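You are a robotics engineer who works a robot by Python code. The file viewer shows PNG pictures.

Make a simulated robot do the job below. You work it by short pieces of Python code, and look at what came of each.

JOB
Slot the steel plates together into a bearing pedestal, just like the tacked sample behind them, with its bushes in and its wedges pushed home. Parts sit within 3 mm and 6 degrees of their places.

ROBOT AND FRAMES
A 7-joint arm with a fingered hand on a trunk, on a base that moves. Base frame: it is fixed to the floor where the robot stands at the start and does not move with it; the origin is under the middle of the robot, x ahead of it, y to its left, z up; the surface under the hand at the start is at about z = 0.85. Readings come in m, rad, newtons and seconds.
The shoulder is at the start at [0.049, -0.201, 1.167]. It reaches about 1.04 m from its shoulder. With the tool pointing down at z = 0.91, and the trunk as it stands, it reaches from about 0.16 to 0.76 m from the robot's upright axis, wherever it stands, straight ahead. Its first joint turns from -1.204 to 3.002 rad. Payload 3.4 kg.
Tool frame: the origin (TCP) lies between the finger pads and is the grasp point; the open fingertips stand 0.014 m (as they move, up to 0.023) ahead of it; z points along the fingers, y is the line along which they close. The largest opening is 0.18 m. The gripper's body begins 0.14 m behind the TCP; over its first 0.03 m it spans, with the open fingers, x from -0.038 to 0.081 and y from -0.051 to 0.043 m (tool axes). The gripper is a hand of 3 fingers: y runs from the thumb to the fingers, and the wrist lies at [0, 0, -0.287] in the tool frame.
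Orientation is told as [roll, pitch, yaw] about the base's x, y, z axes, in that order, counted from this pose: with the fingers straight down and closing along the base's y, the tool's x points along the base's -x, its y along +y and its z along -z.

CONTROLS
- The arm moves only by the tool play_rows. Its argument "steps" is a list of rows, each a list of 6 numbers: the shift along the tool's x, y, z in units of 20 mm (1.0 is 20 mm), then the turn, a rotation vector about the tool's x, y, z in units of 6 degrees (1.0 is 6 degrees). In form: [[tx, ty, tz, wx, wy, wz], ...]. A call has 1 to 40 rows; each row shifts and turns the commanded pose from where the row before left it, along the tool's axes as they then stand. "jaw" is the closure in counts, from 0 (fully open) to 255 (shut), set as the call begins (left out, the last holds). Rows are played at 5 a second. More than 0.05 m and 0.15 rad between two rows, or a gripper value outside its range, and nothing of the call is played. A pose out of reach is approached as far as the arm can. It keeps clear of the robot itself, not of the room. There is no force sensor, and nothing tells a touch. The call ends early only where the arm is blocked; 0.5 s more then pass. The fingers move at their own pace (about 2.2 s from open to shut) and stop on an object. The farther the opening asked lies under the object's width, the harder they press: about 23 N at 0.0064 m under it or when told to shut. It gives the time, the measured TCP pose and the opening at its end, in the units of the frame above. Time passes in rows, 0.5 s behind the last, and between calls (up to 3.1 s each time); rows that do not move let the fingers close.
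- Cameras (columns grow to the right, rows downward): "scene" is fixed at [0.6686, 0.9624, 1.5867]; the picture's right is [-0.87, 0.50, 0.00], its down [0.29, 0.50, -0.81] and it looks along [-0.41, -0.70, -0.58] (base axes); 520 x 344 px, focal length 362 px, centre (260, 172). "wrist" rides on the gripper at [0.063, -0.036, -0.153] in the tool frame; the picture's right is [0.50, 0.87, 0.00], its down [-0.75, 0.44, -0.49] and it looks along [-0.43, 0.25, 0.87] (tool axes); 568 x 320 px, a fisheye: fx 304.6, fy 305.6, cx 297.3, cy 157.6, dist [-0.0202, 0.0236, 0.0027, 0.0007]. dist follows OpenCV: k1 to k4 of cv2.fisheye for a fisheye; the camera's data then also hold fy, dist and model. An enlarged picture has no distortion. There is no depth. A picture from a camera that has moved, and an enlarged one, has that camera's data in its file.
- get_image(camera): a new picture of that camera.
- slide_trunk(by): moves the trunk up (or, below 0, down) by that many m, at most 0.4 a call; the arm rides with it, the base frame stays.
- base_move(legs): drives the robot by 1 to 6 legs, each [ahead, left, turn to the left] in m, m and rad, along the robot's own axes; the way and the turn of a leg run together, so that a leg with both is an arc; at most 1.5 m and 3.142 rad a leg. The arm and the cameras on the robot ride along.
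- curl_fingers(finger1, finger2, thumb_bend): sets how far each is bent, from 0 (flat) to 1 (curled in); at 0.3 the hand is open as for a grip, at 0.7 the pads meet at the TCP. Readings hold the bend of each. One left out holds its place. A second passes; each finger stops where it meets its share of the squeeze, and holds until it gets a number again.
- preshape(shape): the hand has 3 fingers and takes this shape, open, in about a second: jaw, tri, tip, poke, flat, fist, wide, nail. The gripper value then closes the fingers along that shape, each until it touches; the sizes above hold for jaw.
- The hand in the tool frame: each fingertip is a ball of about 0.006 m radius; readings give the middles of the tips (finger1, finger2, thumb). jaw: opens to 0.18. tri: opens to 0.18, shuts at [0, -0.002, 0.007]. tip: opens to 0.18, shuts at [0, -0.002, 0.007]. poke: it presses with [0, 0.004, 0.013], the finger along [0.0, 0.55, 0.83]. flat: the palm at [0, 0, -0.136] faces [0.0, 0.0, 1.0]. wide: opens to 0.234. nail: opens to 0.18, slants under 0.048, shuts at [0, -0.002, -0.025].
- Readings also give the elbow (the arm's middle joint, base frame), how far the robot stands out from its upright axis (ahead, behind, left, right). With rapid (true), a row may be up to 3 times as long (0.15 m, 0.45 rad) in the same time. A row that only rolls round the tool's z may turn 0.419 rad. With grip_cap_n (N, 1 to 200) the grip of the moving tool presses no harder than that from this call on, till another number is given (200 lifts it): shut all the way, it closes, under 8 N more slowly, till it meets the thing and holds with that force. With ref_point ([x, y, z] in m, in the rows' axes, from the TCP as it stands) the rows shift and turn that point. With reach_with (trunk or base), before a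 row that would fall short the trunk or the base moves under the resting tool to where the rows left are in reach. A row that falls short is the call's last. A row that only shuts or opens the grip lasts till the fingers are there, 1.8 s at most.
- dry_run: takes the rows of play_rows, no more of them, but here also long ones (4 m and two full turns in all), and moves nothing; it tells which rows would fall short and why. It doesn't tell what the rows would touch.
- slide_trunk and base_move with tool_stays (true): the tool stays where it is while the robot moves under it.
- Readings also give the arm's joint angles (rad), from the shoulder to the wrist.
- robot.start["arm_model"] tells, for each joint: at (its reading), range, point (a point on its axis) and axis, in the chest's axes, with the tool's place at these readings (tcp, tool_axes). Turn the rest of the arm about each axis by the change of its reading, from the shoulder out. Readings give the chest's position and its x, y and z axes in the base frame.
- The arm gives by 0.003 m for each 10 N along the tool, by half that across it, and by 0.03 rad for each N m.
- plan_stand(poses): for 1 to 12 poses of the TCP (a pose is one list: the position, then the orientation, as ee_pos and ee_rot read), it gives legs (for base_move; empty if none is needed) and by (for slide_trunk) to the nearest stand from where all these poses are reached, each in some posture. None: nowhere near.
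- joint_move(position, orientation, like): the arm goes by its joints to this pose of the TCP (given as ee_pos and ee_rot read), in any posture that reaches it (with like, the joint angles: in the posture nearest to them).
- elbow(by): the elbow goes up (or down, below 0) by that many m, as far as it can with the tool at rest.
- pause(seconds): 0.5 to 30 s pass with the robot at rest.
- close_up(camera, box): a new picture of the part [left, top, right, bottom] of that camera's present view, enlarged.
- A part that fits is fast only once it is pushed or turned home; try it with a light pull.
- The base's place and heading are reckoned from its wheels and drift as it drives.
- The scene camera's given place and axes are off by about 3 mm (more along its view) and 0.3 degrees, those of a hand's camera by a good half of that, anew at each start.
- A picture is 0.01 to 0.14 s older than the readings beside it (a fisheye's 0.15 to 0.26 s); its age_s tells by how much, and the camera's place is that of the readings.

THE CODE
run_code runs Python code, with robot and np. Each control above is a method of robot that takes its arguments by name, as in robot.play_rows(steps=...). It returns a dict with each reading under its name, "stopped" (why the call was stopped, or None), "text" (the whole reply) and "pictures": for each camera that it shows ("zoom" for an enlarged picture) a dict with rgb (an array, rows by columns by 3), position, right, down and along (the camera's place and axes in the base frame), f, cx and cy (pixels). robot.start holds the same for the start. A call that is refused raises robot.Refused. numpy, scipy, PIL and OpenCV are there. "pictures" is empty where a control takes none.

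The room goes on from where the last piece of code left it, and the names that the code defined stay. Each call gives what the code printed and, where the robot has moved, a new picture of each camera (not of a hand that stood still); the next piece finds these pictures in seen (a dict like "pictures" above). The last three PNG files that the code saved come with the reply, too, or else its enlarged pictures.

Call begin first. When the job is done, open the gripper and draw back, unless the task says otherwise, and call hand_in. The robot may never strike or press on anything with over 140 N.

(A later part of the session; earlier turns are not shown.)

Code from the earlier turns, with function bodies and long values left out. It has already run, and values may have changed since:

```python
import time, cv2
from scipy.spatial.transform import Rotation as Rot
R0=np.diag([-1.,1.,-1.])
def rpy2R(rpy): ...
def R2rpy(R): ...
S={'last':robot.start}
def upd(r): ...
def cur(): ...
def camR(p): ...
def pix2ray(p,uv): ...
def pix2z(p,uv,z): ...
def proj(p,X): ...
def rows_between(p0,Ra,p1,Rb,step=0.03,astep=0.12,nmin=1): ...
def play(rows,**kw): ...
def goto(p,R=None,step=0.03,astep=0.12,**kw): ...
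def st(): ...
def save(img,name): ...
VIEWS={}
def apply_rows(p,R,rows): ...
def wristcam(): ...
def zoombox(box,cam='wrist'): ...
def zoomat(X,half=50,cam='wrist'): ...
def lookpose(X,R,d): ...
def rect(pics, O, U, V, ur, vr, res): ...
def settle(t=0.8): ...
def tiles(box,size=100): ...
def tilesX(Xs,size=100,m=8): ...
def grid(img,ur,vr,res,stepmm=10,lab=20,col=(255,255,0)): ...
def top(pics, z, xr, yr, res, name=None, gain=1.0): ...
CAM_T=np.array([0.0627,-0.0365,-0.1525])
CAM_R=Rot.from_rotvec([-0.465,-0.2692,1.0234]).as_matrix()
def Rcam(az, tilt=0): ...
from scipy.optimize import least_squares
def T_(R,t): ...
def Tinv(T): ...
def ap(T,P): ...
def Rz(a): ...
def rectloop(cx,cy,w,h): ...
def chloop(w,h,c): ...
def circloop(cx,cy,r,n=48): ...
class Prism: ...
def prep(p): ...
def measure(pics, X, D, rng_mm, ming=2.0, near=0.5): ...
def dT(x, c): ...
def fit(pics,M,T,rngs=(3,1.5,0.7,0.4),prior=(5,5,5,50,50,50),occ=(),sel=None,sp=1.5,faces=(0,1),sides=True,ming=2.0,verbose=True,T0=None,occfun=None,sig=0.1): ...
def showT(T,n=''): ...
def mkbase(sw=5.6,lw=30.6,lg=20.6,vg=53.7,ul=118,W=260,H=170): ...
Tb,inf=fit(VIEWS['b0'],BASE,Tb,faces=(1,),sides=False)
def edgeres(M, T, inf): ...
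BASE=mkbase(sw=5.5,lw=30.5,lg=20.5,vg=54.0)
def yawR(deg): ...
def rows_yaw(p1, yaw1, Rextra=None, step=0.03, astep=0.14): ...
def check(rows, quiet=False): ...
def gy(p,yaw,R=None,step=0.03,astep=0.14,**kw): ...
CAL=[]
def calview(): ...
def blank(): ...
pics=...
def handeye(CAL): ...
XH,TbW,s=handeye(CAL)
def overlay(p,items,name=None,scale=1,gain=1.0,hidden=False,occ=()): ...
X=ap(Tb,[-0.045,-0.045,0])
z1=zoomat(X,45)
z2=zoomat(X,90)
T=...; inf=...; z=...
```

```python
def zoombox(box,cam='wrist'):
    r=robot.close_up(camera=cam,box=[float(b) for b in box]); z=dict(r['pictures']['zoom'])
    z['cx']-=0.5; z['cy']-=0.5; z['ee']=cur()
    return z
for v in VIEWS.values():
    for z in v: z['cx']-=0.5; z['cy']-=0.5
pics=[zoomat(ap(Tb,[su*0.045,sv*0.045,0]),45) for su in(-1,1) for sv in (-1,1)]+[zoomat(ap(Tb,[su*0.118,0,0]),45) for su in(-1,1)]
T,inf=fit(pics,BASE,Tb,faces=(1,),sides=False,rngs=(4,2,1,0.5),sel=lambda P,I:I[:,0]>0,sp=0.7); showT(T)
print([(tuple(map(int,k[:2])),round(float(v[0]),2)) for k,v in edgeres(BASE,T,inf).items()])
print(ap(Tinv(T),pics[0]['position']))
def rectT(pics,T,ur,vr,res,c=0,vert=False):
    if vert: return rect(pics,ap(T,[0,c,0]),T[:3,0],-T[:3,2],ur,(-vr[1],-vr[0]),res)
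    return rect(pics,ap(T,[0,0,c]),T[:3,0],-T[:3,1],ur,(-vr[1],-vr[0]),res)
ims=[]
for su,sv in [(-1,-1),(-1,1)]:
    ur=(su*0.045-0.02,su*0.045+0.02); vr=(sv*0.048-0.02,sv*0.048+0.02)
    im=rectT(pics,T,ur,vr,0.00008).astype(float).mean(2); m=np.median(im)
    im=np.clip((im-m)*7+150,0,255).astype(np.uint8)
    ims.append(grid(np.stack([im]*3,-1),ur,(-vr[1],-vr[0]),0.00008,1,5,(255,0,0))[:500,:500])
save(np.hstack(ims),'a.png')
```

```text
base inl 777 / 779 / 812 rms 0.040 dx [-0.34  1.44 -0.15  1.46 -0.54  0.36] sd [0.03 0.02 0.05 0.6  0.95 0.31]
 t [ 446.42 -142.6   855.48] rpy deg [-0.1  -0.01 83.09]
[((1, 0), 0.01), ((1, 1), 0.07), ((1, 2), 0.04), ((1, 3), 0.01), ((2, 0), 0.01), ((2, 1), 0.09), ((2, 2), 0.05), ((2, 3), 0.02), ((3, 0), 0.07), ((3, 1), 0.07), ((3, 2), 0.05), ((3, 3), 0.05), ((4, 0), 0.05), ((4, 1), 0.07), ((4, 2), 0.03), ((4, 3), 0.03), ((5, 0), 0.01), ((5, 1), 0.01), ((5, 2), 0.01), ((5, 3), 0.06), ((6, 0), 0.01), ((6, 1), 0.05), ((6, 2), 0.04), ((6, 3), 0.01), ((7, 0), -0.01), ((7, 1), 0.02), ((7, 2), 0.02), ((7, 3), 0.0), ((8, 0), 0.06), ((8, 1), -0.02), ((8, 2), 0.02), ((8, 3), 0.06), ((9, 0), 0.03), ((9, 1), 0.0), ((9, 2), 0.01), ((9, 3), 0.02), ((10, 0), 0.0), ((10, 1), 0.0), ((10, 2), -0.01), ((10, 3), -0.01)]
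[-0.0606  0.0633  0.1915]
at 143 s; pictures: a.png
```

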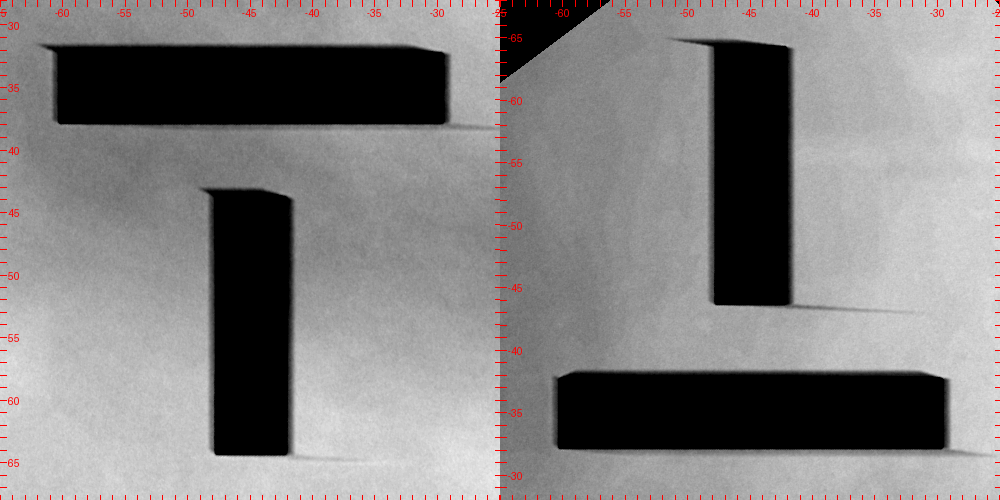

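```python
BASE=mkbase(sw=5.58,lw=30.58,lg=20.58,vg=54.0)
slotsel=lambda P,I:I[:,0]>0
CAL=[]
def calview():
    r=settle(1.0)
    pics=[zoomat(ap(Tb,[su*0.045,sv*0.045,0]),45) for su in(-1,1) for sv in (-1,1)]+[zoomat(ap(Tb,[su*0.118,0,0]),45) for su in(-1,1)]
    T,inf=fit(pics,BASE,Tb,faces=(1,),sides=False,rngs=(5,3,1.5,0.7,0.4),sel=slotsel,sp=0.7); showT(T)
    CAL.append(dict(T=T,cam=T_(camR(pics[0]),pics[0]['position']),ee=T_(cur()[1],cur()[0]),pics=pics,r={k:v for k,v in r.items() if k!='pictures'}))
    return pics
gy([0.44,-0.16,0.95],0,jaw=100)
for yaw,tl,d in [(0,0,0.25),(0,-28,0.26),(0,15,0.28),(60,0,0.25),(90,-28,0.26),(90,20,0.29),(150,0,0.25),(180,-25,0.26),(180,0,0.27),(240,0,0.26),(270,-25,0.27),(270,0,0.28)]:
    R=Rcam(yaw+30,tl)
    try:
        gy(lookpose(Tb[:3,3],R,d),yaw,R); pics=calview()
    except RuntimeError as e: print(e)
XH,TbW,s=handeye(CAL); print(s.x, np.sqrt(np.diag(np.linalg.inv(s.jac.T@s.jac)))); showT(XH);showT(TbW)
print(np.round(s.fun[:-6].reshape(-1,12)*np.tile([.6,.6,.6,3,3,3],2),1))
blank()
```

```text
base inl 613 / 615 / 812 rms 0.031 dx [ 0.78  0.6  -0.26  0.42 -0.78 -0.89] sd [0.04 0.03 0.09 0.7  1.1  0.35]
 t [ 447.54 -143.44  855.37] rpy deg [-0.12  0.04 83.02]
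base inl 607 / 607 / 812 rms 0.024 dx [-1.75  1.11  0.93  0.62  2.95 -1.33] sd [0.02 0.03 0.08 1.29 2.33 0.27]
 t [ 445.01 -142.93  856.56] rpy deg [ 0.09  0.06 83.  ]
base inl 698 / 698 / 812 rms 0.040 dx [-0.76  0.67  0.55  1.28  0.27  0.19] sd [0.08 0.05 0.09 0.55 0.72 0.42]
 t [ 446.   -143.38  856.19] rpy deg [-0.05  0.   83.08]
base inl 766 / 769 / 812 rms 0.038 dx [-1.37 -0.68  0.14  2.87 -0.6   1.21] sd [0.02 0.03 0.07 0.65 0.93 0.31]
 t [ 445.4  -144.72  855.78] rpy deg [-0.09 -0.09 83.14]
base inl 643 / 643 / 812 rms 0.035 dx [ 1.01 -2.36  1.48  2.16 -1.24  0.17] sd [0.02 0.02 0.06 0.82 2.1  0.28]
 t [ 447.77 -146.41  857.11] rpy deg [-0.13 -0.06 83.08]
base inl 763 / 763 / 812 rms 0.039 dx [-1.1   0.37 -0.41  2.91  1.94 -0.22] sd [0.05 0.08 0.09 0.51 0.58 0.41]
 t [ 445.66 -143.67  855.22] rpy deg [ 0.05 -0.08 83.06]
base inl 812 / 812 / 812 rms 0.033 dx [ 0.07 -1.6   1.    2.09  2.11  1.42] sd [0.03 0.02 0.05 0.56 0.85 0.3 ]
 t [ 446.83 -145.64  856.63] rpy deg [ 0.06 -0.03 83.15]
base inl 584 / 585 / 812 rms 0.028 dx [ 1.4  -1.81 -0.38  3.74 -0.03  0.61] sd [0.02 0.03 0.09 1.25 2.39 0.28]
 t [ 448.16 -145.86  855.26] rpy deg [-0.05 -0.14 83.11]
base inl 657 / 657 / 812 rms 0.020 dx [ 1.85 -1.46 -0.34  2.3   2.68  0.72] sd [0.04 0.03 0.09 0.68 1.03 0.34]
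 t [ 448.61 -145.5   855.3 ] rpy deg [ 0.09 -0.04 83.11]
base inl 788 / 788 / 812 rms 0.039 dx [ 1.59 -0.41 -0.39  1.75  1.69 -0.33] sd [0.02 0.04 0.07 0.7  0.91 0.31]
 t [ 448.36 -144.46  855.25] rpy deg [ 0.03 -0.01 83.05]
base inl 646 / 647 / 812 rms 0.035 dx [ 2.35  1.81  0.92  0.93  0.61 -0.75] sd [0.02 0.02 0.06 0.83 2.18 0.27]
 t [ 449.11 -142.23  856.56] rpy deg [-0.04  0.03 83.03]
base inl 679 / 679 / 812 rms 0.046 dx [1.4  0.11 0.4  1.61 2.21 0.02] sd [0.03 0.04 0.08 0.7  1.13 0.43]
 t [ 448.16 -143.94  856.03] rpy deg [ 0.06 -0.   83.07]
[-1.4199  1.1632 -1.618  -0.4052  1.3471 -0.1041  0.5886 -0.0791  2.0252  1.8619  1.2251  0.4996] [0.2388 0.2327 0.4097 0.6029 0.8928 1.6355 0.1313 0.1319 0.444  0.5996 0.6037 1.7732]
 t [  61.8   -37.62 -154.48] rpy deg [-29.45   0.03  59.98]
 t [ 447.35 -144.12  857.66] rpy deg [ 0.01 -0.02 83.1 ]
[[ 0.2 -0.5 -0.7  0.1 -0.5 -1.3  0.9  0.  -0.3 -0.3  1.8 -0.6]
 [ 0.2  0.4  0.9 -1.5 -2.1 -0.4 -0.8 -0.8  0.5  0.7 -2.4 -0.9]
 [-0.2  1.2 -0.2 -0.5 -0.   0.9 -0.9  0.3  0.8  0.6  0.8  0.7]
 [ 0.4 -0.3  0.   0.5  1.7 -0.1 -0.8 -0.5  0.1  0.1  1.6  1.5]
 [ 0.4  0.7 -1.5  1.7 -0.5 -1.5 -1.   0.8  0.6 -0.9 -0.1 -0.6]
 [ 0.5  0.2 -0.7 -2.9 -0.2  0.3  0.4 -0.3 -0.8  1.7  1.   0. ]
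 [ 0.1  0.9 -0.   0.5 -0.4 -0.1  0.5 -0.6  0.9  1.4  0.7  1.7]
 [-0.2  0.3  0.6 -2.3 -2.5 -0.1  1.  -1.5  0.  -0.7 -1.5  0.4]
 [ 0.6  0.9 -0.3  0.6 -1.6 -0.2 -0.5 -0.5 -0.4  0.7  1.2  1. ]
 [-0.6 -0.7 -0.9 -1.4  1.5 -1.   0.6 -0.2 -0.4  0.8  0.1 -0.1]
 [-0.5  0.3  0.2 -0.9  0.2 -0.3 -0.7 -1.1  0.6  2.2  0.5 -0.4]
 [-0.2  0.9  0.4 -1.6  1.7  0.   0.6 -0.   0.4  0.2  0.   0.3]]
at 179 s; pictures: scene, wrist, blank.png
```

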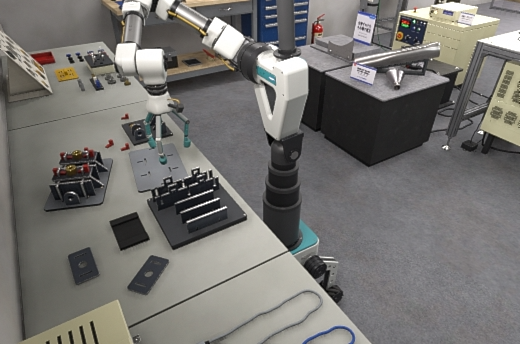

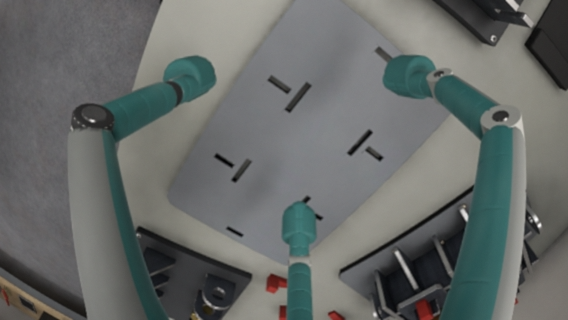

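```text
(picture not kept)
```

```python
X0=T_(CAM_R,CAM_T)
TbW=T_(Rz(np.radians(83.08)),[0.44735,-0.14412,0.8577])   # plane of the slots' visible edges
def avgT(A,B,w=0.5):
    r=Rot.from_matrix(A[:3,:3].T@B[:3,:3]).as_rotvec()
    return T_(A[:3,:3]@Rot.from_rotvec(r*w).as_matrix(),A[:3,3]*(1-w)+B[:3,3]*w)
S['W']=np.eye(4)   # true world <- readings frame
def setcam(z,Th):
    C=Th@XH; z['position']=C[:3,3].copy(); z['right'],z['down'],z['along']=C[:3,0].copy(),C[:3,1].copy(),C[:3,2].copy(); z['Th']=Th.copy()
def zoombox(box,cam='wrist'):
    r=robot.close_up(camera=cam,box=[float(b) for b in box]); z=dict(r['pictures']['zoom'])
    z['cx']-=0.5; z['cy']-=0.5; z['ee']=cur()
    if cam=='wrist':
        Tc=T_(camR(z),z['position'])@Tinv(X0); Te=T_(cur()[1],cur()[0])
        if S.get('hkey')!=S['last']['clock']: S['hkey']=S['last']['clock']; S['Hr']=avgT(Tc,Te)
        setcam(z,S['W']@S['Hr'])
    return z
def handT():
    if S.get('hkey')==S['last']['clock']: return S['W']@S['Hr']
    return S['W']@T_(cur()[1],cur()[0])
def wristcam():
    z=dict(f=304.6,fy=305.6,cx=297.3,cy=157.6,dist=np.array([-0.0202,0.0236,0.0027,0.0007]),model='fisheye')
    z['position']=None; C=S['W']@T_(cur()[1],cur()[0])@XH
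    z.update(position=C[:3,3],right=C[:3,0],down=C[:3,1],along=C[:3,2]); return z
def locate(pics,M,TW,**kw):
    # fit known object, re-pose the pictures so that it lies at TW; returns true hand pose
    T,inf=fit(pics,M,TW,**kw); E=TW@Tinv(T); Th=E@pics[0]['Th']
    for z in pics: setcam(z,Th)
    return Th,inf
def basepics(which=None):
    pts=[[su*0.045,sv*0.045,0] for su in(-1,1) for sv in (-1,1)]+[[su*0.118,0,0] for su in(-1,1)]
    out=[]
    for i,p in enumerate(pts):
        if which is not None and i not in which: continue
        X=ap(TbW,p); u,v=proj(wristcam(),X)[0]
        if 10<u<558 and 10<v<310: out.append(zoomat(X,45))
    return out
def locbase(pics=None,verbose=False,occ=(),**kw):
    if pics is None: pics=basepics()
    Th,inf=locate(pics,BASE,TbW,faces=(1,),sides=False,rngs=(3,1.5,0.7,0.4),sel=slotsel,sp=0.7,verbose=verbose,occ=occ,prior=(2,2,2,5,5,5),**kw)
    return Th
def delta(A,B): # B relative to A in world axes: mm, mrad
    return np.r_[(B[:3,3]-A[:3,3])*1000,Rot.from_matrix(B[:3,:3]@A[:3,:3].T).as_rotvec()*1000]
def nudge(d_mm,w_mrad=(0,0,0),n=1,about=None,hold=0,**kw):
    # world-frame increment of the commanded pose; optional rotation about world point
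    Th=handT(); p=Th[:3,3]; R=Th[:3,:3]; Rw=Rot.from_rotvec(np.array(w_mrad)/1000).as_matrix()
    p1=p+np.array(d_mm)/1000
    if about is not None: p1=p1+(Rw-np.eye(3))@(p-np.array(about))
    return play(rows_between(p,R,p1,Rw@R,nmin=n)+[[0.]*6]*hold,**kw)
gy([0.46,-0.15,0.95],180); gy([0.47,-0.12,0.91],180); settle()
A=locbase(basepics([0,1,2,3])); tot=np.zeros(3)
for d in [[0.4,0,0]]*4+[[-0.4,0,0]]*4+[[0,0.4,0]]*4+[[0,-0.4,0]]*4+[[0,0,-1]]*4+[[0,0,1]]*3:
    nudge(d); settle(0.6); tot+=d
    B=locbase(basepics([0,1,2,3])); print(tot,np.round(delta(A,B),2))
blank()
```

```text
[0.4 0.  0. ] [ 0.78  0.45  0.76 -0.05  2.06  0.42]
[0.8 0.  0. ] [ 1.36  0.78  0.78  0.43  0.05 -0.01]
[1.2 0.  0. ] [ 1.37  0.8   0.76 -0.24  0.52  0.2 ]
[1.6 0.  0. ] [ 1.56  0.26  0.55 -0.26  1.42  0.42]
[1.2 0.  0. ] [ 1.51  0.28  0.64 -0.41  0.54  0.36]
[0.8 0.  0. ] [ 0.71  0.88  0.46 -0.42  0.31  0.28]
[0.4 0.  0. ] [ 0.75  0.82  0.46 -0.79  0.72  0.41]
[0. 0. 0.] [ 0.03  0.75  0.32 -0.63  0.95  0.27]
[0.  0.4 0. ] [ 0.05  0.75  0.31 -0.55  1.04  0.22]
[0.  0.8 0. ] [ 0.04  0.76  0.31 -0.55  1.07  0.26]
[0.  1.2 0. ] [-0.2   1.64  0.2  -0.46  0.6   0.42]
[0.  1.6 0. ] [-0.19  1.63  0.22 -0.43  0.56  0.42]
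[0.  1.2 0. ] [-0.01  1.12  0.17 -0.43  0.01  0.18]
[0.  0.8 0. ] [ 0.32  0.31  0.63 -0.79  0.71  0.6 ]
[0.  0.4 0. ] [ 0.27  0.27  0.53 -0.87  0.75  0.42]
[0. 0. 0.] [ 0.42 -0.29  1.46 -0.05 -0.08  0.45]
[ 0.  0. -1.] [ 0.62 -0.82  0.22 -0.76  1.46  0.53]
[ 0.  0. -2.] [ 0.46 -0.12 -0.92 -0.24  1.6   0.54]
[ 0.  0. -3.] [ 0.72 -1.04 -2.14  0.35  0.81 -0.08]
[ 0.  0. -4.] [ 0.59 -0.3  -2.25  0.34  0.94  0.2 ]
[ 0.  0. -3.] [ 0.63 -0.31 -2.26  0.51  1.34  0.15]
[ 0.  0. -2.] [-0.08 -0.15 -1.29 -1.06  0.62  0.42]
[ 0.  0. -1.] [ 0.64  0.12  0.73 -0.34 -0.03  0.25]
at 207 s; pictures: scene, wrist, blank.png
```

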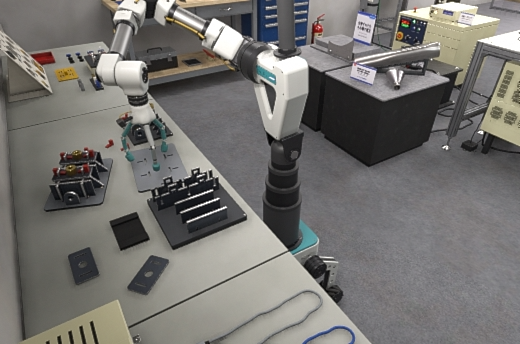

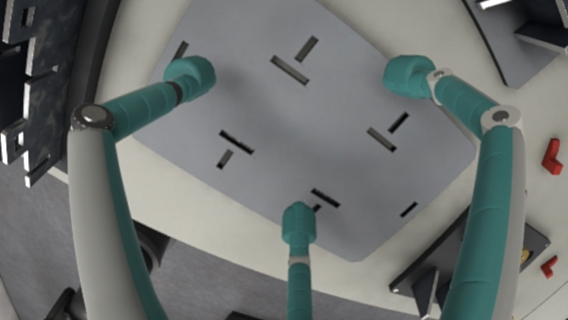

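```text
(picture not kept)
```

```python
A=locbase(basepics([0,1,2,3])); st(); print(S['last']['chest position'])
for dz in [-0.002,-0.002,-0.005,-0.01,0.004,0.015]:
    r=upd(robot.slide_trunk(by=dz)); settle(0.6)
    B=locbase(basepics([0,1,2,3])); print(dz,np.round(delta(A,B),2),r['joint angles'],r['chest position'],r['clock'])
nudge([0,0,0]); settle(0.6); B=locbase(basepics([0,1,2,3])); print(np.round(delta(A,B),2))
blank()
```

```text
pos [0.4707, -0.12, 0.9127] rot [0.006, -0.001, 3.143] w 0.1095 t 207.0 q [-0.834, 2.519, 0.813, 1.916, -1.168, 1.119, -0.569]
[0.0327, -0.0054, 1.1722]
-0.002 [-0.79  0.08 -3.08 -0.5   0.48  0.41] [-0.766, 2.564, 0.721, 1.927, -1.105, 1.047, -0.604] [0.0328, -0.0041, 1.1677] 207.7
-0.002 [-0.62 -0.66 -5.29  0.17  0.88  0.05] [-0.768, 2.564, 0.717, 1.927, -1.108, 1.044, -0.604] [0.033, -0.0046, 1.1678] 208.9
-0.005 [ -0.39  -0.32 -10.49  -0.62   0.68   0.42] [-0.754, 2.569, 0.707, 1.932, -1.101, 1.033, -0.604] [0.0351, -0.0052, 1.1634] 210.3
-0.01 [ -0.42  -0.02 -20.16   0.34  -0.09  -0.22] [-0.737, 2.569, 0.705, 1.944, -1.101, 1.031, -0.597] [0.0373, -0.0039, 1.1532] 211.8
0.004 [ -0.35  -0.74 -16.07   0.3    1.15  -0.05] [-0.73, 2.564, 0.707, 1.944, -1.096, 1.04, -0.602] [0.0376, -0.0039, 1.1531] 213.1
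0.015 [-0.74 -0.33 -1.1   0.39  1.04  0.04] [-0.754, 2.569, 0.707, 1.929, -1.093, 1.04, -0.613] [0.0331, -0.0038, 1.1676] 214.6
[-0.36 -0.12 -1.33 -0.2   1.86  0.28]
at 216 s; pictures: scene, wrist, blank.png
```

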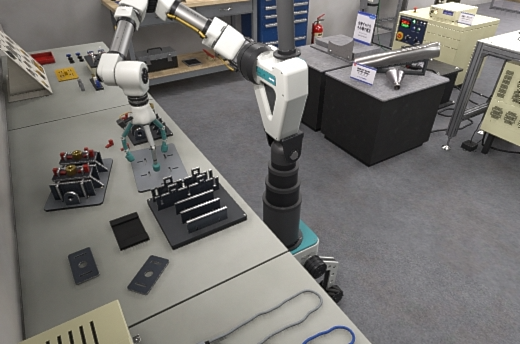

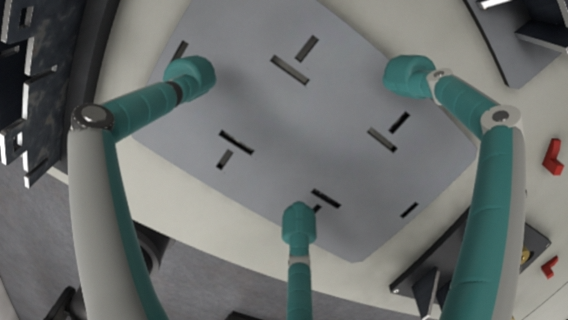

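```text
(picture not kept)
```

```python
for k,v in VIEWS.items():
    for z in v:
        if 'Th' not in z:
            Tc=T_(camR(z),z['position'])@Tinv(X0); Te=T_(z['ee'][1],z['ee'][0]); setcam(z,avgT(Tc,Te))
def tri(obs):
    A=np.zeros((3,3));b=np.zeros(3)
    for o,d in obs:
        M=np.eye(3)-np.outer(d,d);A+=M;b+=M@o
    return np.linalg.solve(A,b)
GUS=Prism([[(-16,0),(-10,0),(-10,-7),(10,-7),(10,0),(26,0),(26,8),(-6,48),(-16,48)]],-2.5,2.5,vert=True,name='gusset')
TG=[]
above=lambda P,I:P[:,1]>-0.01
for y in [-0.4855,-0.4405,-0.3955,-0.3505]:
    T=T_(Rz(0.015),[0.3635+(y+0.4855)*-0.015,y,0.859])
    Ta,inf=fit(VIEWS['r0']+VIEWS['r1'],GUS,T,sel=above,prior=(3,3,3,3,3,20),rngs=(3,2,1,0.6),sig=0.3,sp=1); showT(Ta); TG.append(Ta)
im=top(VIEWS['r0'],0.859,(0.315,0.50),(-0.525,-0.315),0.0002,'a.png',gain=1.5)
z=max(VIEWS['r1'],key=lambda p:-np.abs(proj(p,TG[0][:3,3]+[0,0.03,0.03])-284).max())
overlay(z,[(GUS,T) for T in TG],'b.png',scale=1.5,gain=1.6)
```

```text
gusset inl 367 / 462 / 480 rms 0.099 dx [ 0.11 -1.69  1.4  -0.64  0.84 11.23] sd [0.11 0.07 0.16 2.52 2.54 4.71]
 t [ 363.59 -487.21  860.4 ] rpy deg [-0.04  0.05  1.5 ]
gusset inl 294 / 449 / 483 rms 0.105 dx [-0.08 -1.94  1.46 -0.72  0.66  4.39] sd [0.13 0.08 0.19 2.53 2.6  5.06]
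 t [ 362.73 -442.46  860.46] rpy deg [-0.04  0.04  1.11]
gusset inl 314 / 435 / 479 rms 0.100 dx [-0.3  -2.02  1.41  0.48  0.26 -6.9 ] sd [0.15 0.11 0.23 2.68 2.6  6.82]
 t [ 361.84 -397.5   860.41] rpy deg [0.03 0.01 0.46]
gusset inl 316 / 428 / 479 rms 0.089 dx [-0.71 -2.04  1.39  0.36 -0.24 -7.78] sd [0.14 0.16 0.24 2.78 2.53 8.45]
 t [ 360.77 -352.53  860.39] rpy deg [ 0.02 -0.01  0.41]
at 216 s; pictures: a.png, b.png
```

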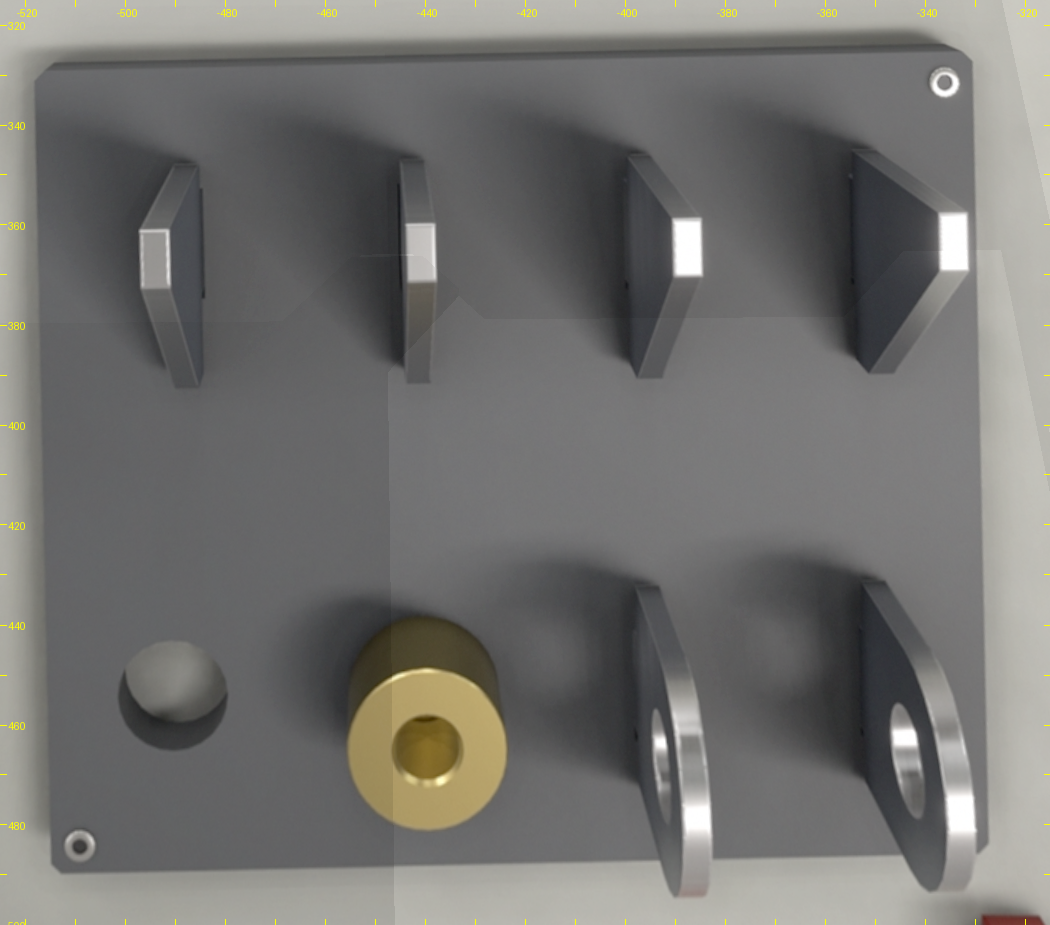

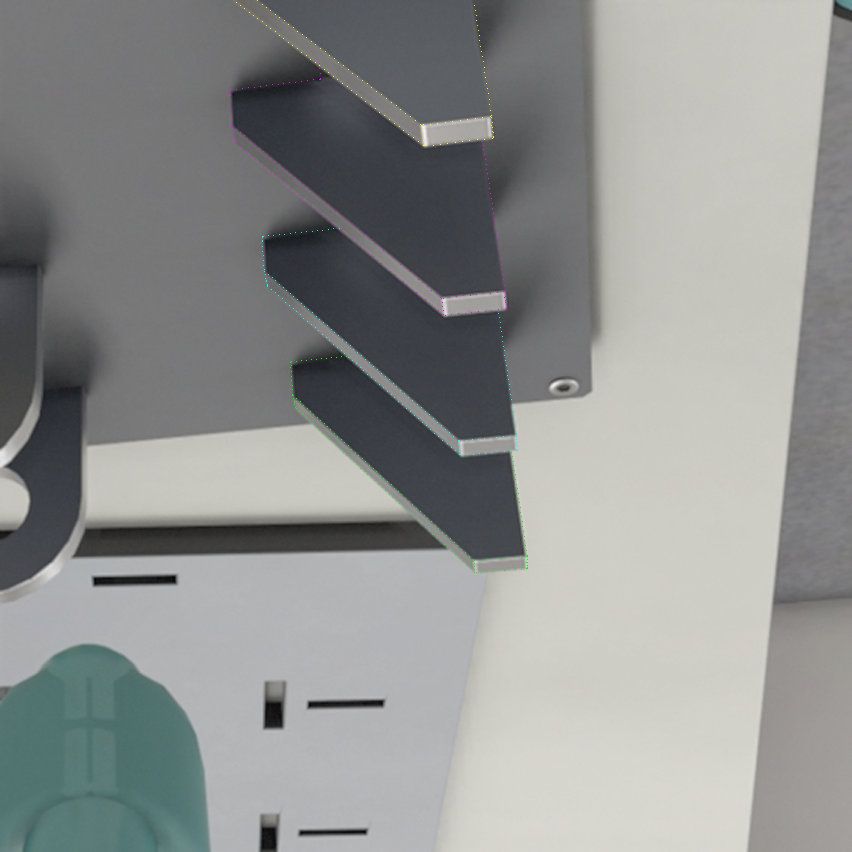

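```python
def hand_for(Tpart,G): return Tpart@Tinv(G)     # G = part pose in tool frame
def Gvert(a,b,flip=False,yc=-0.0028,tilt=0):
    # vertical plate: part point (a,0,b) sits between the balls (tool z=+0.007)
    R=R0.copy() if not flip else R0@Rz(np.pi)
    R=Rot.from_euler('y',tilt,degrees=True).as_matrix()@R
    return T_(R,np.array([0,yc,0.007])-R@np.array([a,0,b])/1000)
def yaw_of(R,near=None):
    y=np.degrees(R2rpy(R)[2]); near=S['yaw'] if near is None else near
    return y+360*np.round((near-y)/360)
def goH(Th,near=None,dz=0,step=0.03,astep=0.14,fine=0,**kw):
    Tr=Tinv(S['W'])@Th; p=Tr[:3,3]+[0,0,dz]
    r=gy(p,yaw_of(Tr[:3,:3],near),Tr[:3,:3],step,astep,**kw)
    for i in range(fine):
        settle(0.5); r=gy(p,yaw_of(Tr[:3,:3]),Tr[:3,:3])
    return r
def partpics(M,T,size=90,m=6):
    l=M.loops[0]; X=ap(T,M.loc(np.r_[np.c_[l,np.full(len(l),M.c0)],np.c_[l,np.full(len(l),M.c1)]]))
    return tilesX(X,size,m)
for T in TG: T[:3,:3]=Rz(np.radians(1.2)); T[2,3]=0.860
Gg=Gvert(-1.5,21)
gy([0.47,-0.12,1.0],180)
goH(hand_for(TG[0],Gg),near=0,dz=0.10,jaw=215)
goH(hand_for(TG[0],Gg),dz=0.05,fine=1); settle(); st()
pics=partpics(GUS,TG[0]); print(len(pics))
T,inf=fit(pics,GUS,TG[0],sel=above,prior=(2,2,1,3,3,10),rngs=(2,1,0.6,0.4),sp=0.7); showT(T)
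overlay(pics[0],[(GUS,T)],'a.png',scale=1.5,gain=1.5)
```

```text
pos [0.3629, -0.4841, 0.9376] rot [-0.003, -0.003, 0.025] w 0.0287 t 225.8 q [-0.358, 1.358, 0.782, 1.932, -1.656, 1.932, 1.765]
1
gusset inl 258 / 334 / 372 rms 0.088 dx [ 0.02 -0.65 -0.48 -1.34  0.21 -6.08] sd [0.21 0.16 0.82 1.93 2.05 3.31]
 t [ 363.6  -487.89  859.52] rpy deg [-0.08  0.01  0.85]
at 226 s; pictures: scene, wrist, a.png
```

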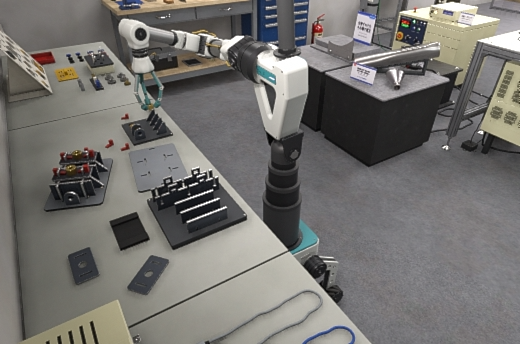

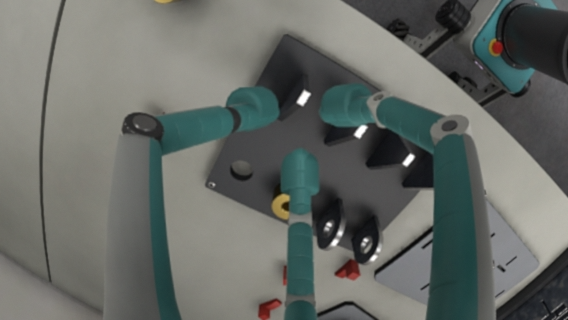

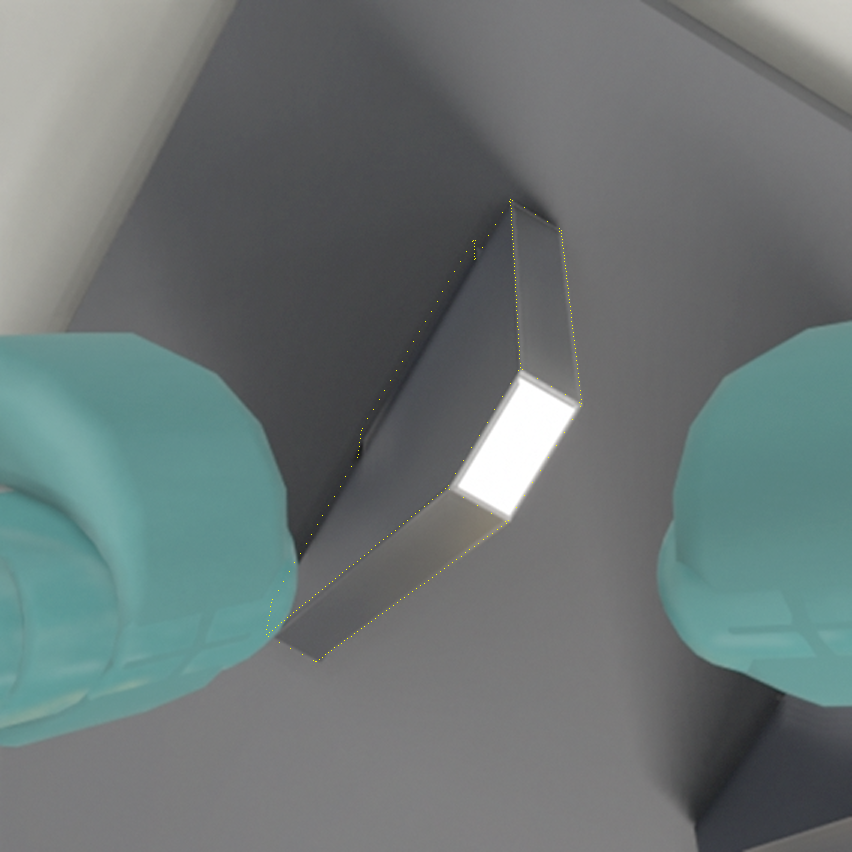

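```python
def tips(): 
    r=S['last']; print('w',r['grip_width'],'tips',np.round(np.array(r['fingertips'])*1000,1).tolist())
goH(hand_for(TG[0],Gg),dz=0.0,step=0.012,fine=1); settle(); st()
pics=partpics(GUS,TG[0])
T,inf=fit(pics,GUS,TG[0],sel=above,prior=(2,2,0.5,3,3,10),rngs=(2,1,0.6,0.4),sp=0.7); G1=Tinv(pics[0]['Th'])@T; showT(G1); showT(Gg)
overlay(pics[0],[(GUS,T)],'a.png',scale=1.2,gain=1.5)
```

```text
pos [0.3627, -0.4852, 0.8878] rot [0.006, -0.004, 0.015] w 0.0287 t 229.2 q [-0.429, 1.304, 0.754, 1.941, -1.717, 1.841, 1.744]
gusset inl 301 / 358 / 371 rms 0.057 dx [-0.31 -0.71 -0.27 -0.33  1.52  2.29] sd [0.2  0.13 0.43 1.78 1.78 3.16]
 t [-0.58 -2.3  27.32] rpy deg [179.61  -0.32 179.54]
 t [-1.5 -2.8 28. ] rpy deg [180.   0. 180.]
at 229 s; pictures: scene, wrist, a.png
```

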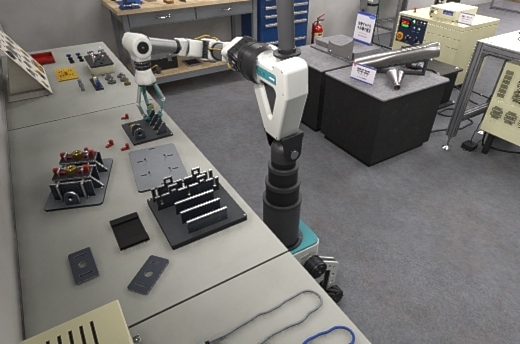

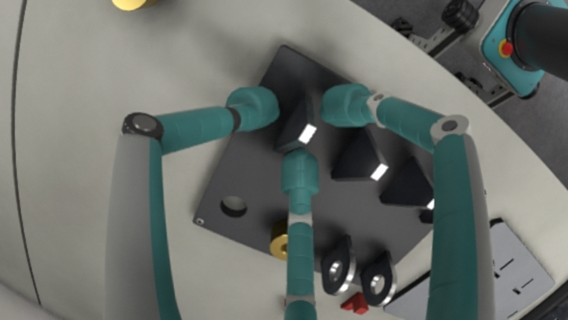

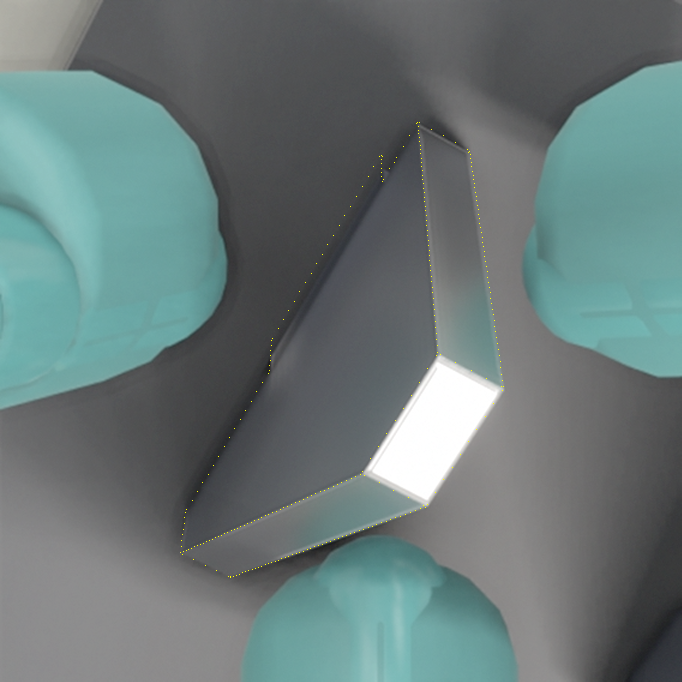

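```python
def inhand(M,G,size=90,prior=(2,2,1.0,60,40,40),rngs=(3,2,1,0.6,0.4),sel=None,pics=None,name=None,occ=(),gain=1.5,verbose=True,sp=0.7):
    if pics is None: pics=partpics(M,S['W']@T_(cur()[1],cur()[0])@G,size)
    Th=pics[0]['Th']
    T,inf=fit(pics,M,Th@G,sel=sel,prior=prior,rngs=rngs,sp=sp,occ=occ,verbose=verbose); G1=Tinv(Th)@T
    if verbose: showT(G1,'inhand')
    if name:
        z=min(pics,key=lambda p:np.abs(proj(p,T[:3,3])-284).max()); overlay(z,[(M,T)],name,scale=1.2,gain=gain,occ=occ)
    return G1,pics
r=play([[0]*6],jaw=255,grip_cap_n=6); settle(1.0); st(); tips()
G2,pics=inhand(GUS,G1,sel=above,name='a.png')
r=play([[0]*6],jaw=255,grip_cap_n=200); settle(1.0); st(); tips()
G2,pics=inhand(GUS,G2,sel=above,name='b.png')
```

```text
pos [0.3627, -0.4852, 0.8877] rot [0.006, -0.004, 0.015] w 0.0041 t 231.7 q [-0.429, 1.304, 0.752, 1.941, -1.717, 1.841, 1.744]
w 0.0041 tips [[4.7, 5.2, 6.4], [-4.2, 4.0, 7.3], [-0.7, -8.9, 7.1]]
gusset inl 201 / 202 / 372 rms 0.032 dx [  0.05  -0.74  -0.44  52.44 -17.54  -6.68] sd [0.21 0.13 0.5  2.25 2.   2.27]
inhand t [-1.01 -1.91 27.74] rpy deg [-177.41    0.74  179.94]
pos [0.3628, -0.4852, 0.8877] rot [0.006, -0.004, 0.015] w 0.005 t 233.2 q [-0.429, 1.304, 0.752, 1.941, -1.717, 1.841, 1.744]
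w 0.005 tips [[4.3, 3.5, 5.5], [-2.5, 4.2, 6.1], [-0.5, -7.3, 5.9]]
gusset inl 220 / 221 / 371 rms 0.033 dx [  0.21   1.2    0.58 -50.51   9.11   3.54] sd [0.21 0.14 0.49 2.15 1.89 2.53]
inhand t [-1.03 -1.8  27.19] rpy deg [179.71   0.17 179.71]
at 233 s; pictures: scene, wrist, a.png, b.png
```

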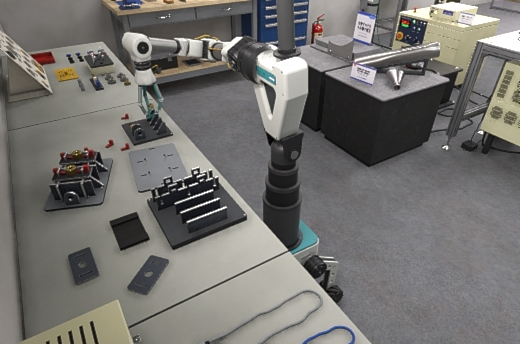

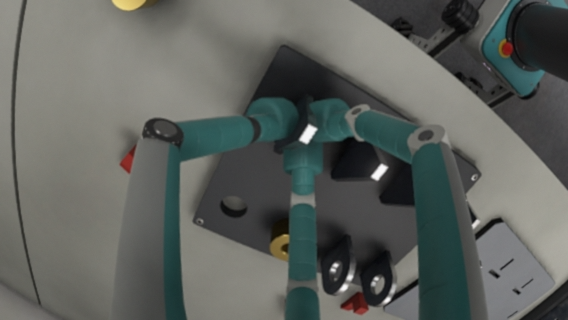

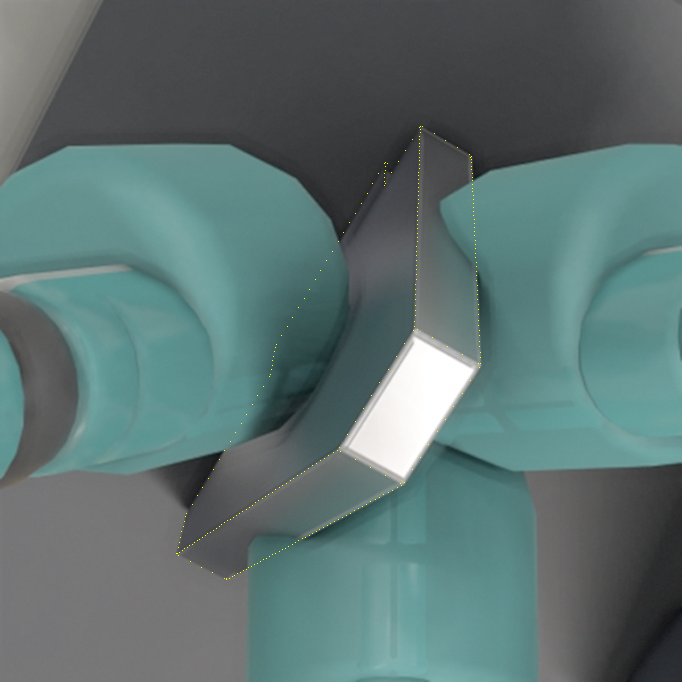

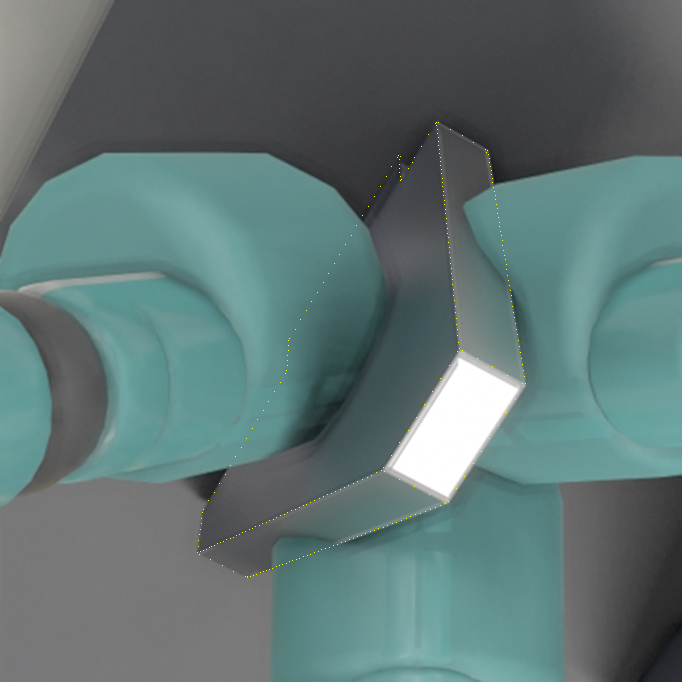

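```python
nudge([0,0,15],n=6); settle(); tips()
G3,pics=inhand(GUS,G2,sel=above,name='a.png')
nudge([0,0,65],n=5); settle(); tips()
G3,pics=inhand(GUS,G3,sel=above,name='b.png')
z=zoomat(ap(handT()@G3,[0,0,0.02]),30,'scene'); save(z['rgb'],'c.png')
```

```text
w 0.005 tips [[4.3, 3.5, 5.5], [-2.5, 4.2, 6.1], [-0.5, -7.3, 5.9]]
gusset inl 204 / 215 / 371 rms 0.034 dx [ 0.07  0.05 -0.13 -0.53 -0.36 -0.21] sd [0.24 0.15 0.55 2.22 2.08 2.59]
inhand t [-1.11 -1.77 27.32] rpy deg [179.68   0.19 179.72]
w 0.005 tips [[4.3, 3.5, 5.5], [-2.5, 4.2, 6.1], [-0.5, -7.3, 5.9]]
gusset inl 214 / 214 / 371 rms 0.045 dx [-0.09 -0.06  0.27  0.94  0.76 -0.07] sd [0.19 0.14 0.49 2.21 2.06 2.84]
inhand t [-1.   -1.81 27.05] rpy deg [179.73   0.14 179.73]
at 238 s; pictures: scene, wrist, a.png, b.png, c.png
```

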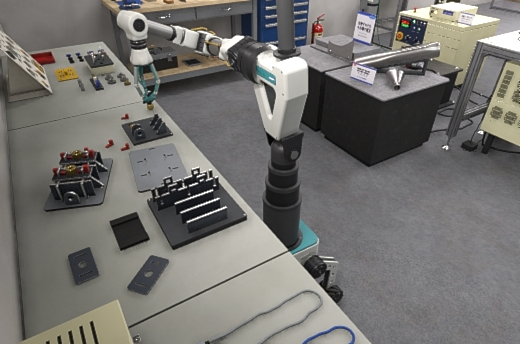

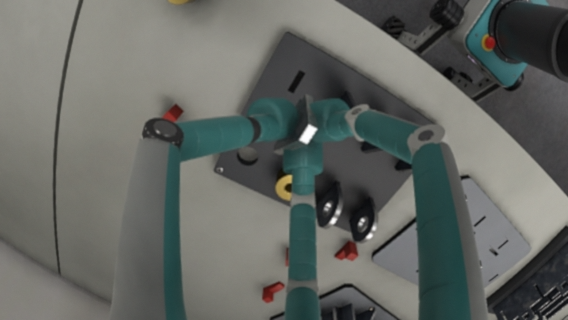

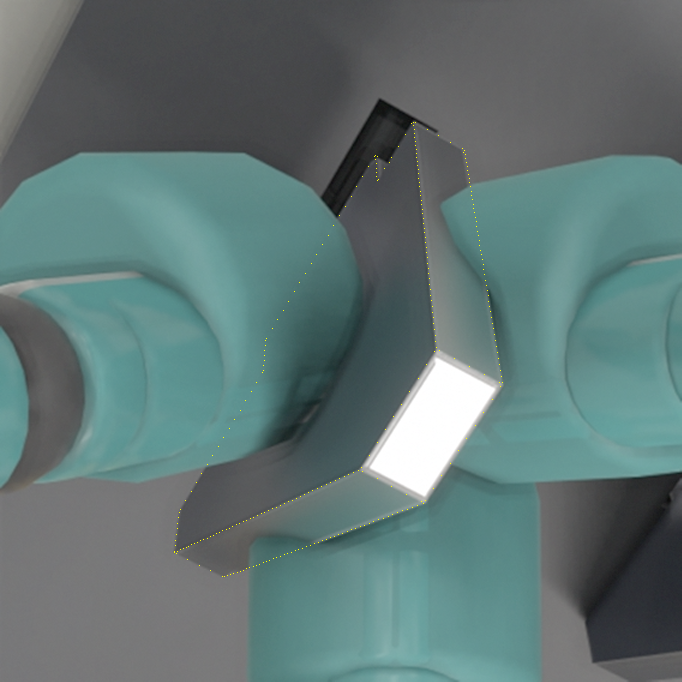

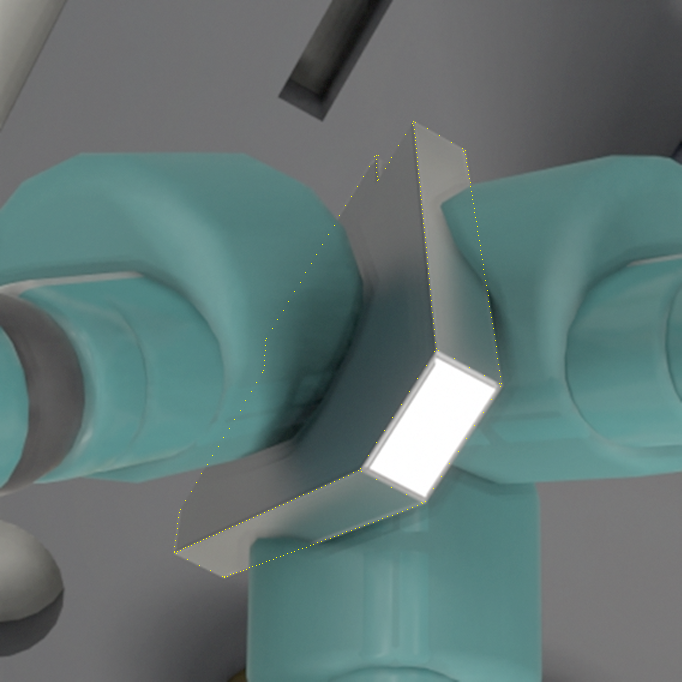

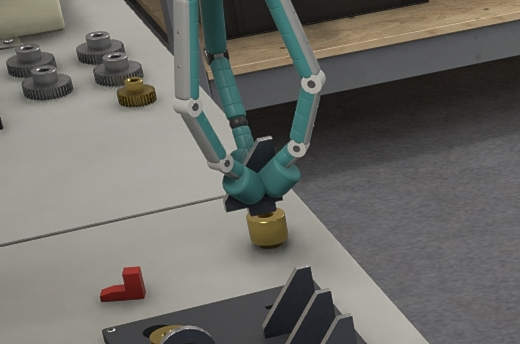

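```python
ZB=0.0003   # base top above TbW plane
def seat(u,v,yawdeg,z=0): return TbW@T_(Rz(np.radians(yawdeg)),[u/1000,v/1000,ZB+z/1000])
PLACED=[]
G=G3; TT=seat(45,-54,-90)
goH(hand_for(TT,G),dz=0.10); goH(hand_for(TT,G),dz=0.03,fine=1); settle(); st()
z=zoomat(ap(handT()@G,[0,0,0.01]),22,'scene'); save(z['rgb'],'c.png')
def rel(Tp,TT): # error of the part in the target's frame: mm, mrad
    E=Tinv(TT)@Tp; return np.r_[E[:3,3]*1000,Rot.from_matrix(E[:3,:3]).as_rotvec()*1000]
def observe(M,G,TT,name=None,sel=None,size=90,prior=(1.5,1.5,1.0,60,40,40),which=None,rngs=(2,1,0.6,0.4)):
    pp=partpics(M,S['W']@T_(cur()[1],cur()[0])@G,size); bp=basepics(which); pics=pp+bp
    Th,inf=locate(pics,BASE,TbW,faces=(1,),sides=False,rngs=(3,1.5,0.7,0.4),sel=slotsel,sp=0.7,verbose=False,occ=PLACED+[(M,pics[0]['Th']@G)],prior=(2,2,2,5,5,5))
    T,i2=fit(pp,M,Th@G,sel=sel,prior=prior,rngs=rngs,sp=0.7,occ=PLACED+[(BASE,TbW)],verbose=False)
    G1=Tinv(Th)@T; e=rel(T,TT)
    print('err',np.round(e[:3],2),np.round(e[3:],0),'slip',np.round(rel(G1,G)[:3],2),np.round(rel(G1,G)[3:],0),'nb',inf['n'],'%.2f'%inf['rms'],'np',i2['n'],'/',i2['nv'],'%.2f'%i2['rms'])
    if name:
        z=min(pp,key=lambda p:np.abs(proj(p,T[:3,3])-284).max()); overlay(z,[(M,T),(BASE,TbW)]+PLACED,name,scale=1.2,gain=1.3)
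    S['obs']=(Th,T,pics)
    return G1,T,Th
G,T,Th=observe(GUS,G,TT,'a.png',sel=above)
```

```text
pos [0.5059, -0.1053, 0.9154] rot [0.005, 0.004, -0.121] w 0.005 t 244.5 q [-0.876, 2.566, 0.848, 1.798, -1.129, 1.141, 2.634]
err [ 0.01 -1.12 29.73] [-10.   4.   8.] slip [ 0.21 -0.12  0.01] [-11.   3.   4.] nb 347 0.02 np 218 / 371 0.02
at 245 s; pictures: scene, wrist, c.png, a.png
```

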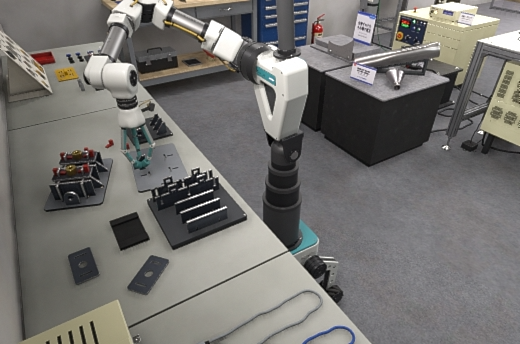

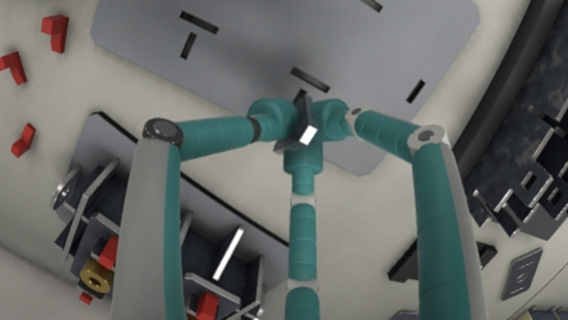

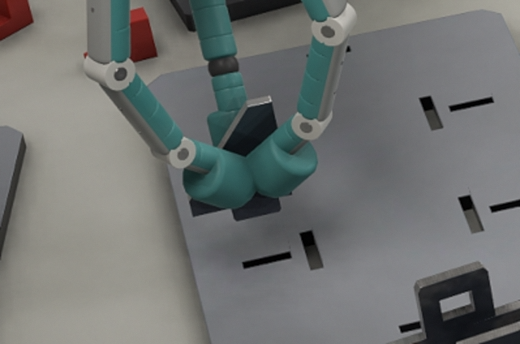

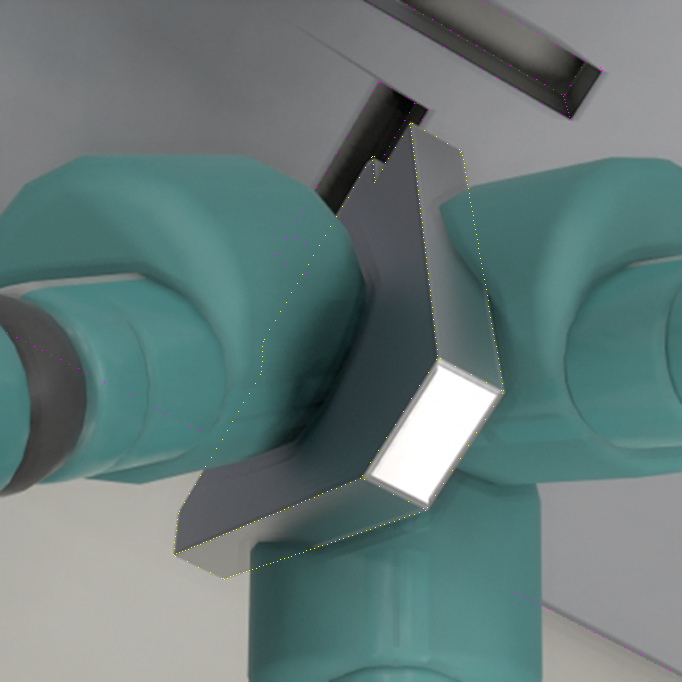

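```python
GUS=Prism([[(-16,0),(-10,0),(-10,-6),(-8.5,-7.5),(8.5,-7.5),(10,-6),(10,0),(26,0),(26,8),(-6,48),(-16,48)]],-2.5,2.5,vert=True,name='gusset')
def correct(T,TT,off=(0,0,0),rot=(0,0,0),gain=1.0,rgain=1.0,n=2,pivot=(0,0,0),**kw):
    # move the hand so that the part (now at T) goes to TT shifted by off (mm, target frame) and turned by rot (mrad) about pivot (mm)
    pv=np.array(pivot)/1000; Rr=Rot.from_rotvec(np.array(rot)/1000).as_matrix()
    D=TT@T_(Rr,np.array(off)/1000+pv-Rr@pv)
    w=Rot.from_matrix(D[:3,:3]@T[:3,:3].T).as_rotvec()*1000*rgain
    d=(ap(D,pv)-ap(T,pv))*1000*gain
    r=nudge(d,w,n=max(n,int(np.linalg.norm(d)/8)+1),about=ap(T,pv),**kw); settle(0.6); return r
correct(T,TT,(0,0,11)); G,T,Th=observe(GUS,G,TT,sel=above)
for i in range(4):
    correct(T,TT,(0,0,9),gain=0.8,rgain=0.7); G,T,Th=observe(GUS,G,TT,'a.png',sel=above)
    e=rel(T,TT)
    if abs(e[1])<0.25 and abs(e[0])<0.5 and abs(e[5])<8: break
z=zoomat(ap(T,[0,0,0.005]),22,'scene'); save(z['rgb'],'c.png')
```

```text
err [-1.19  0.29 11.53] [-1.  2.  1.] slip [-0.13 -0.06  0.21] [-0.  1.  1.] nb 336 0.02 np 215 / 371 0.02
err [0.4  0.07 9.88] [-2.  1.  1.] slip [-0.02 -0.01  0.04] [-0. -0.  0.] nb 339 0.02 np 211 / 371 0.02
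at 248 s; pictures: scene, wrist, a.png, c.png
```

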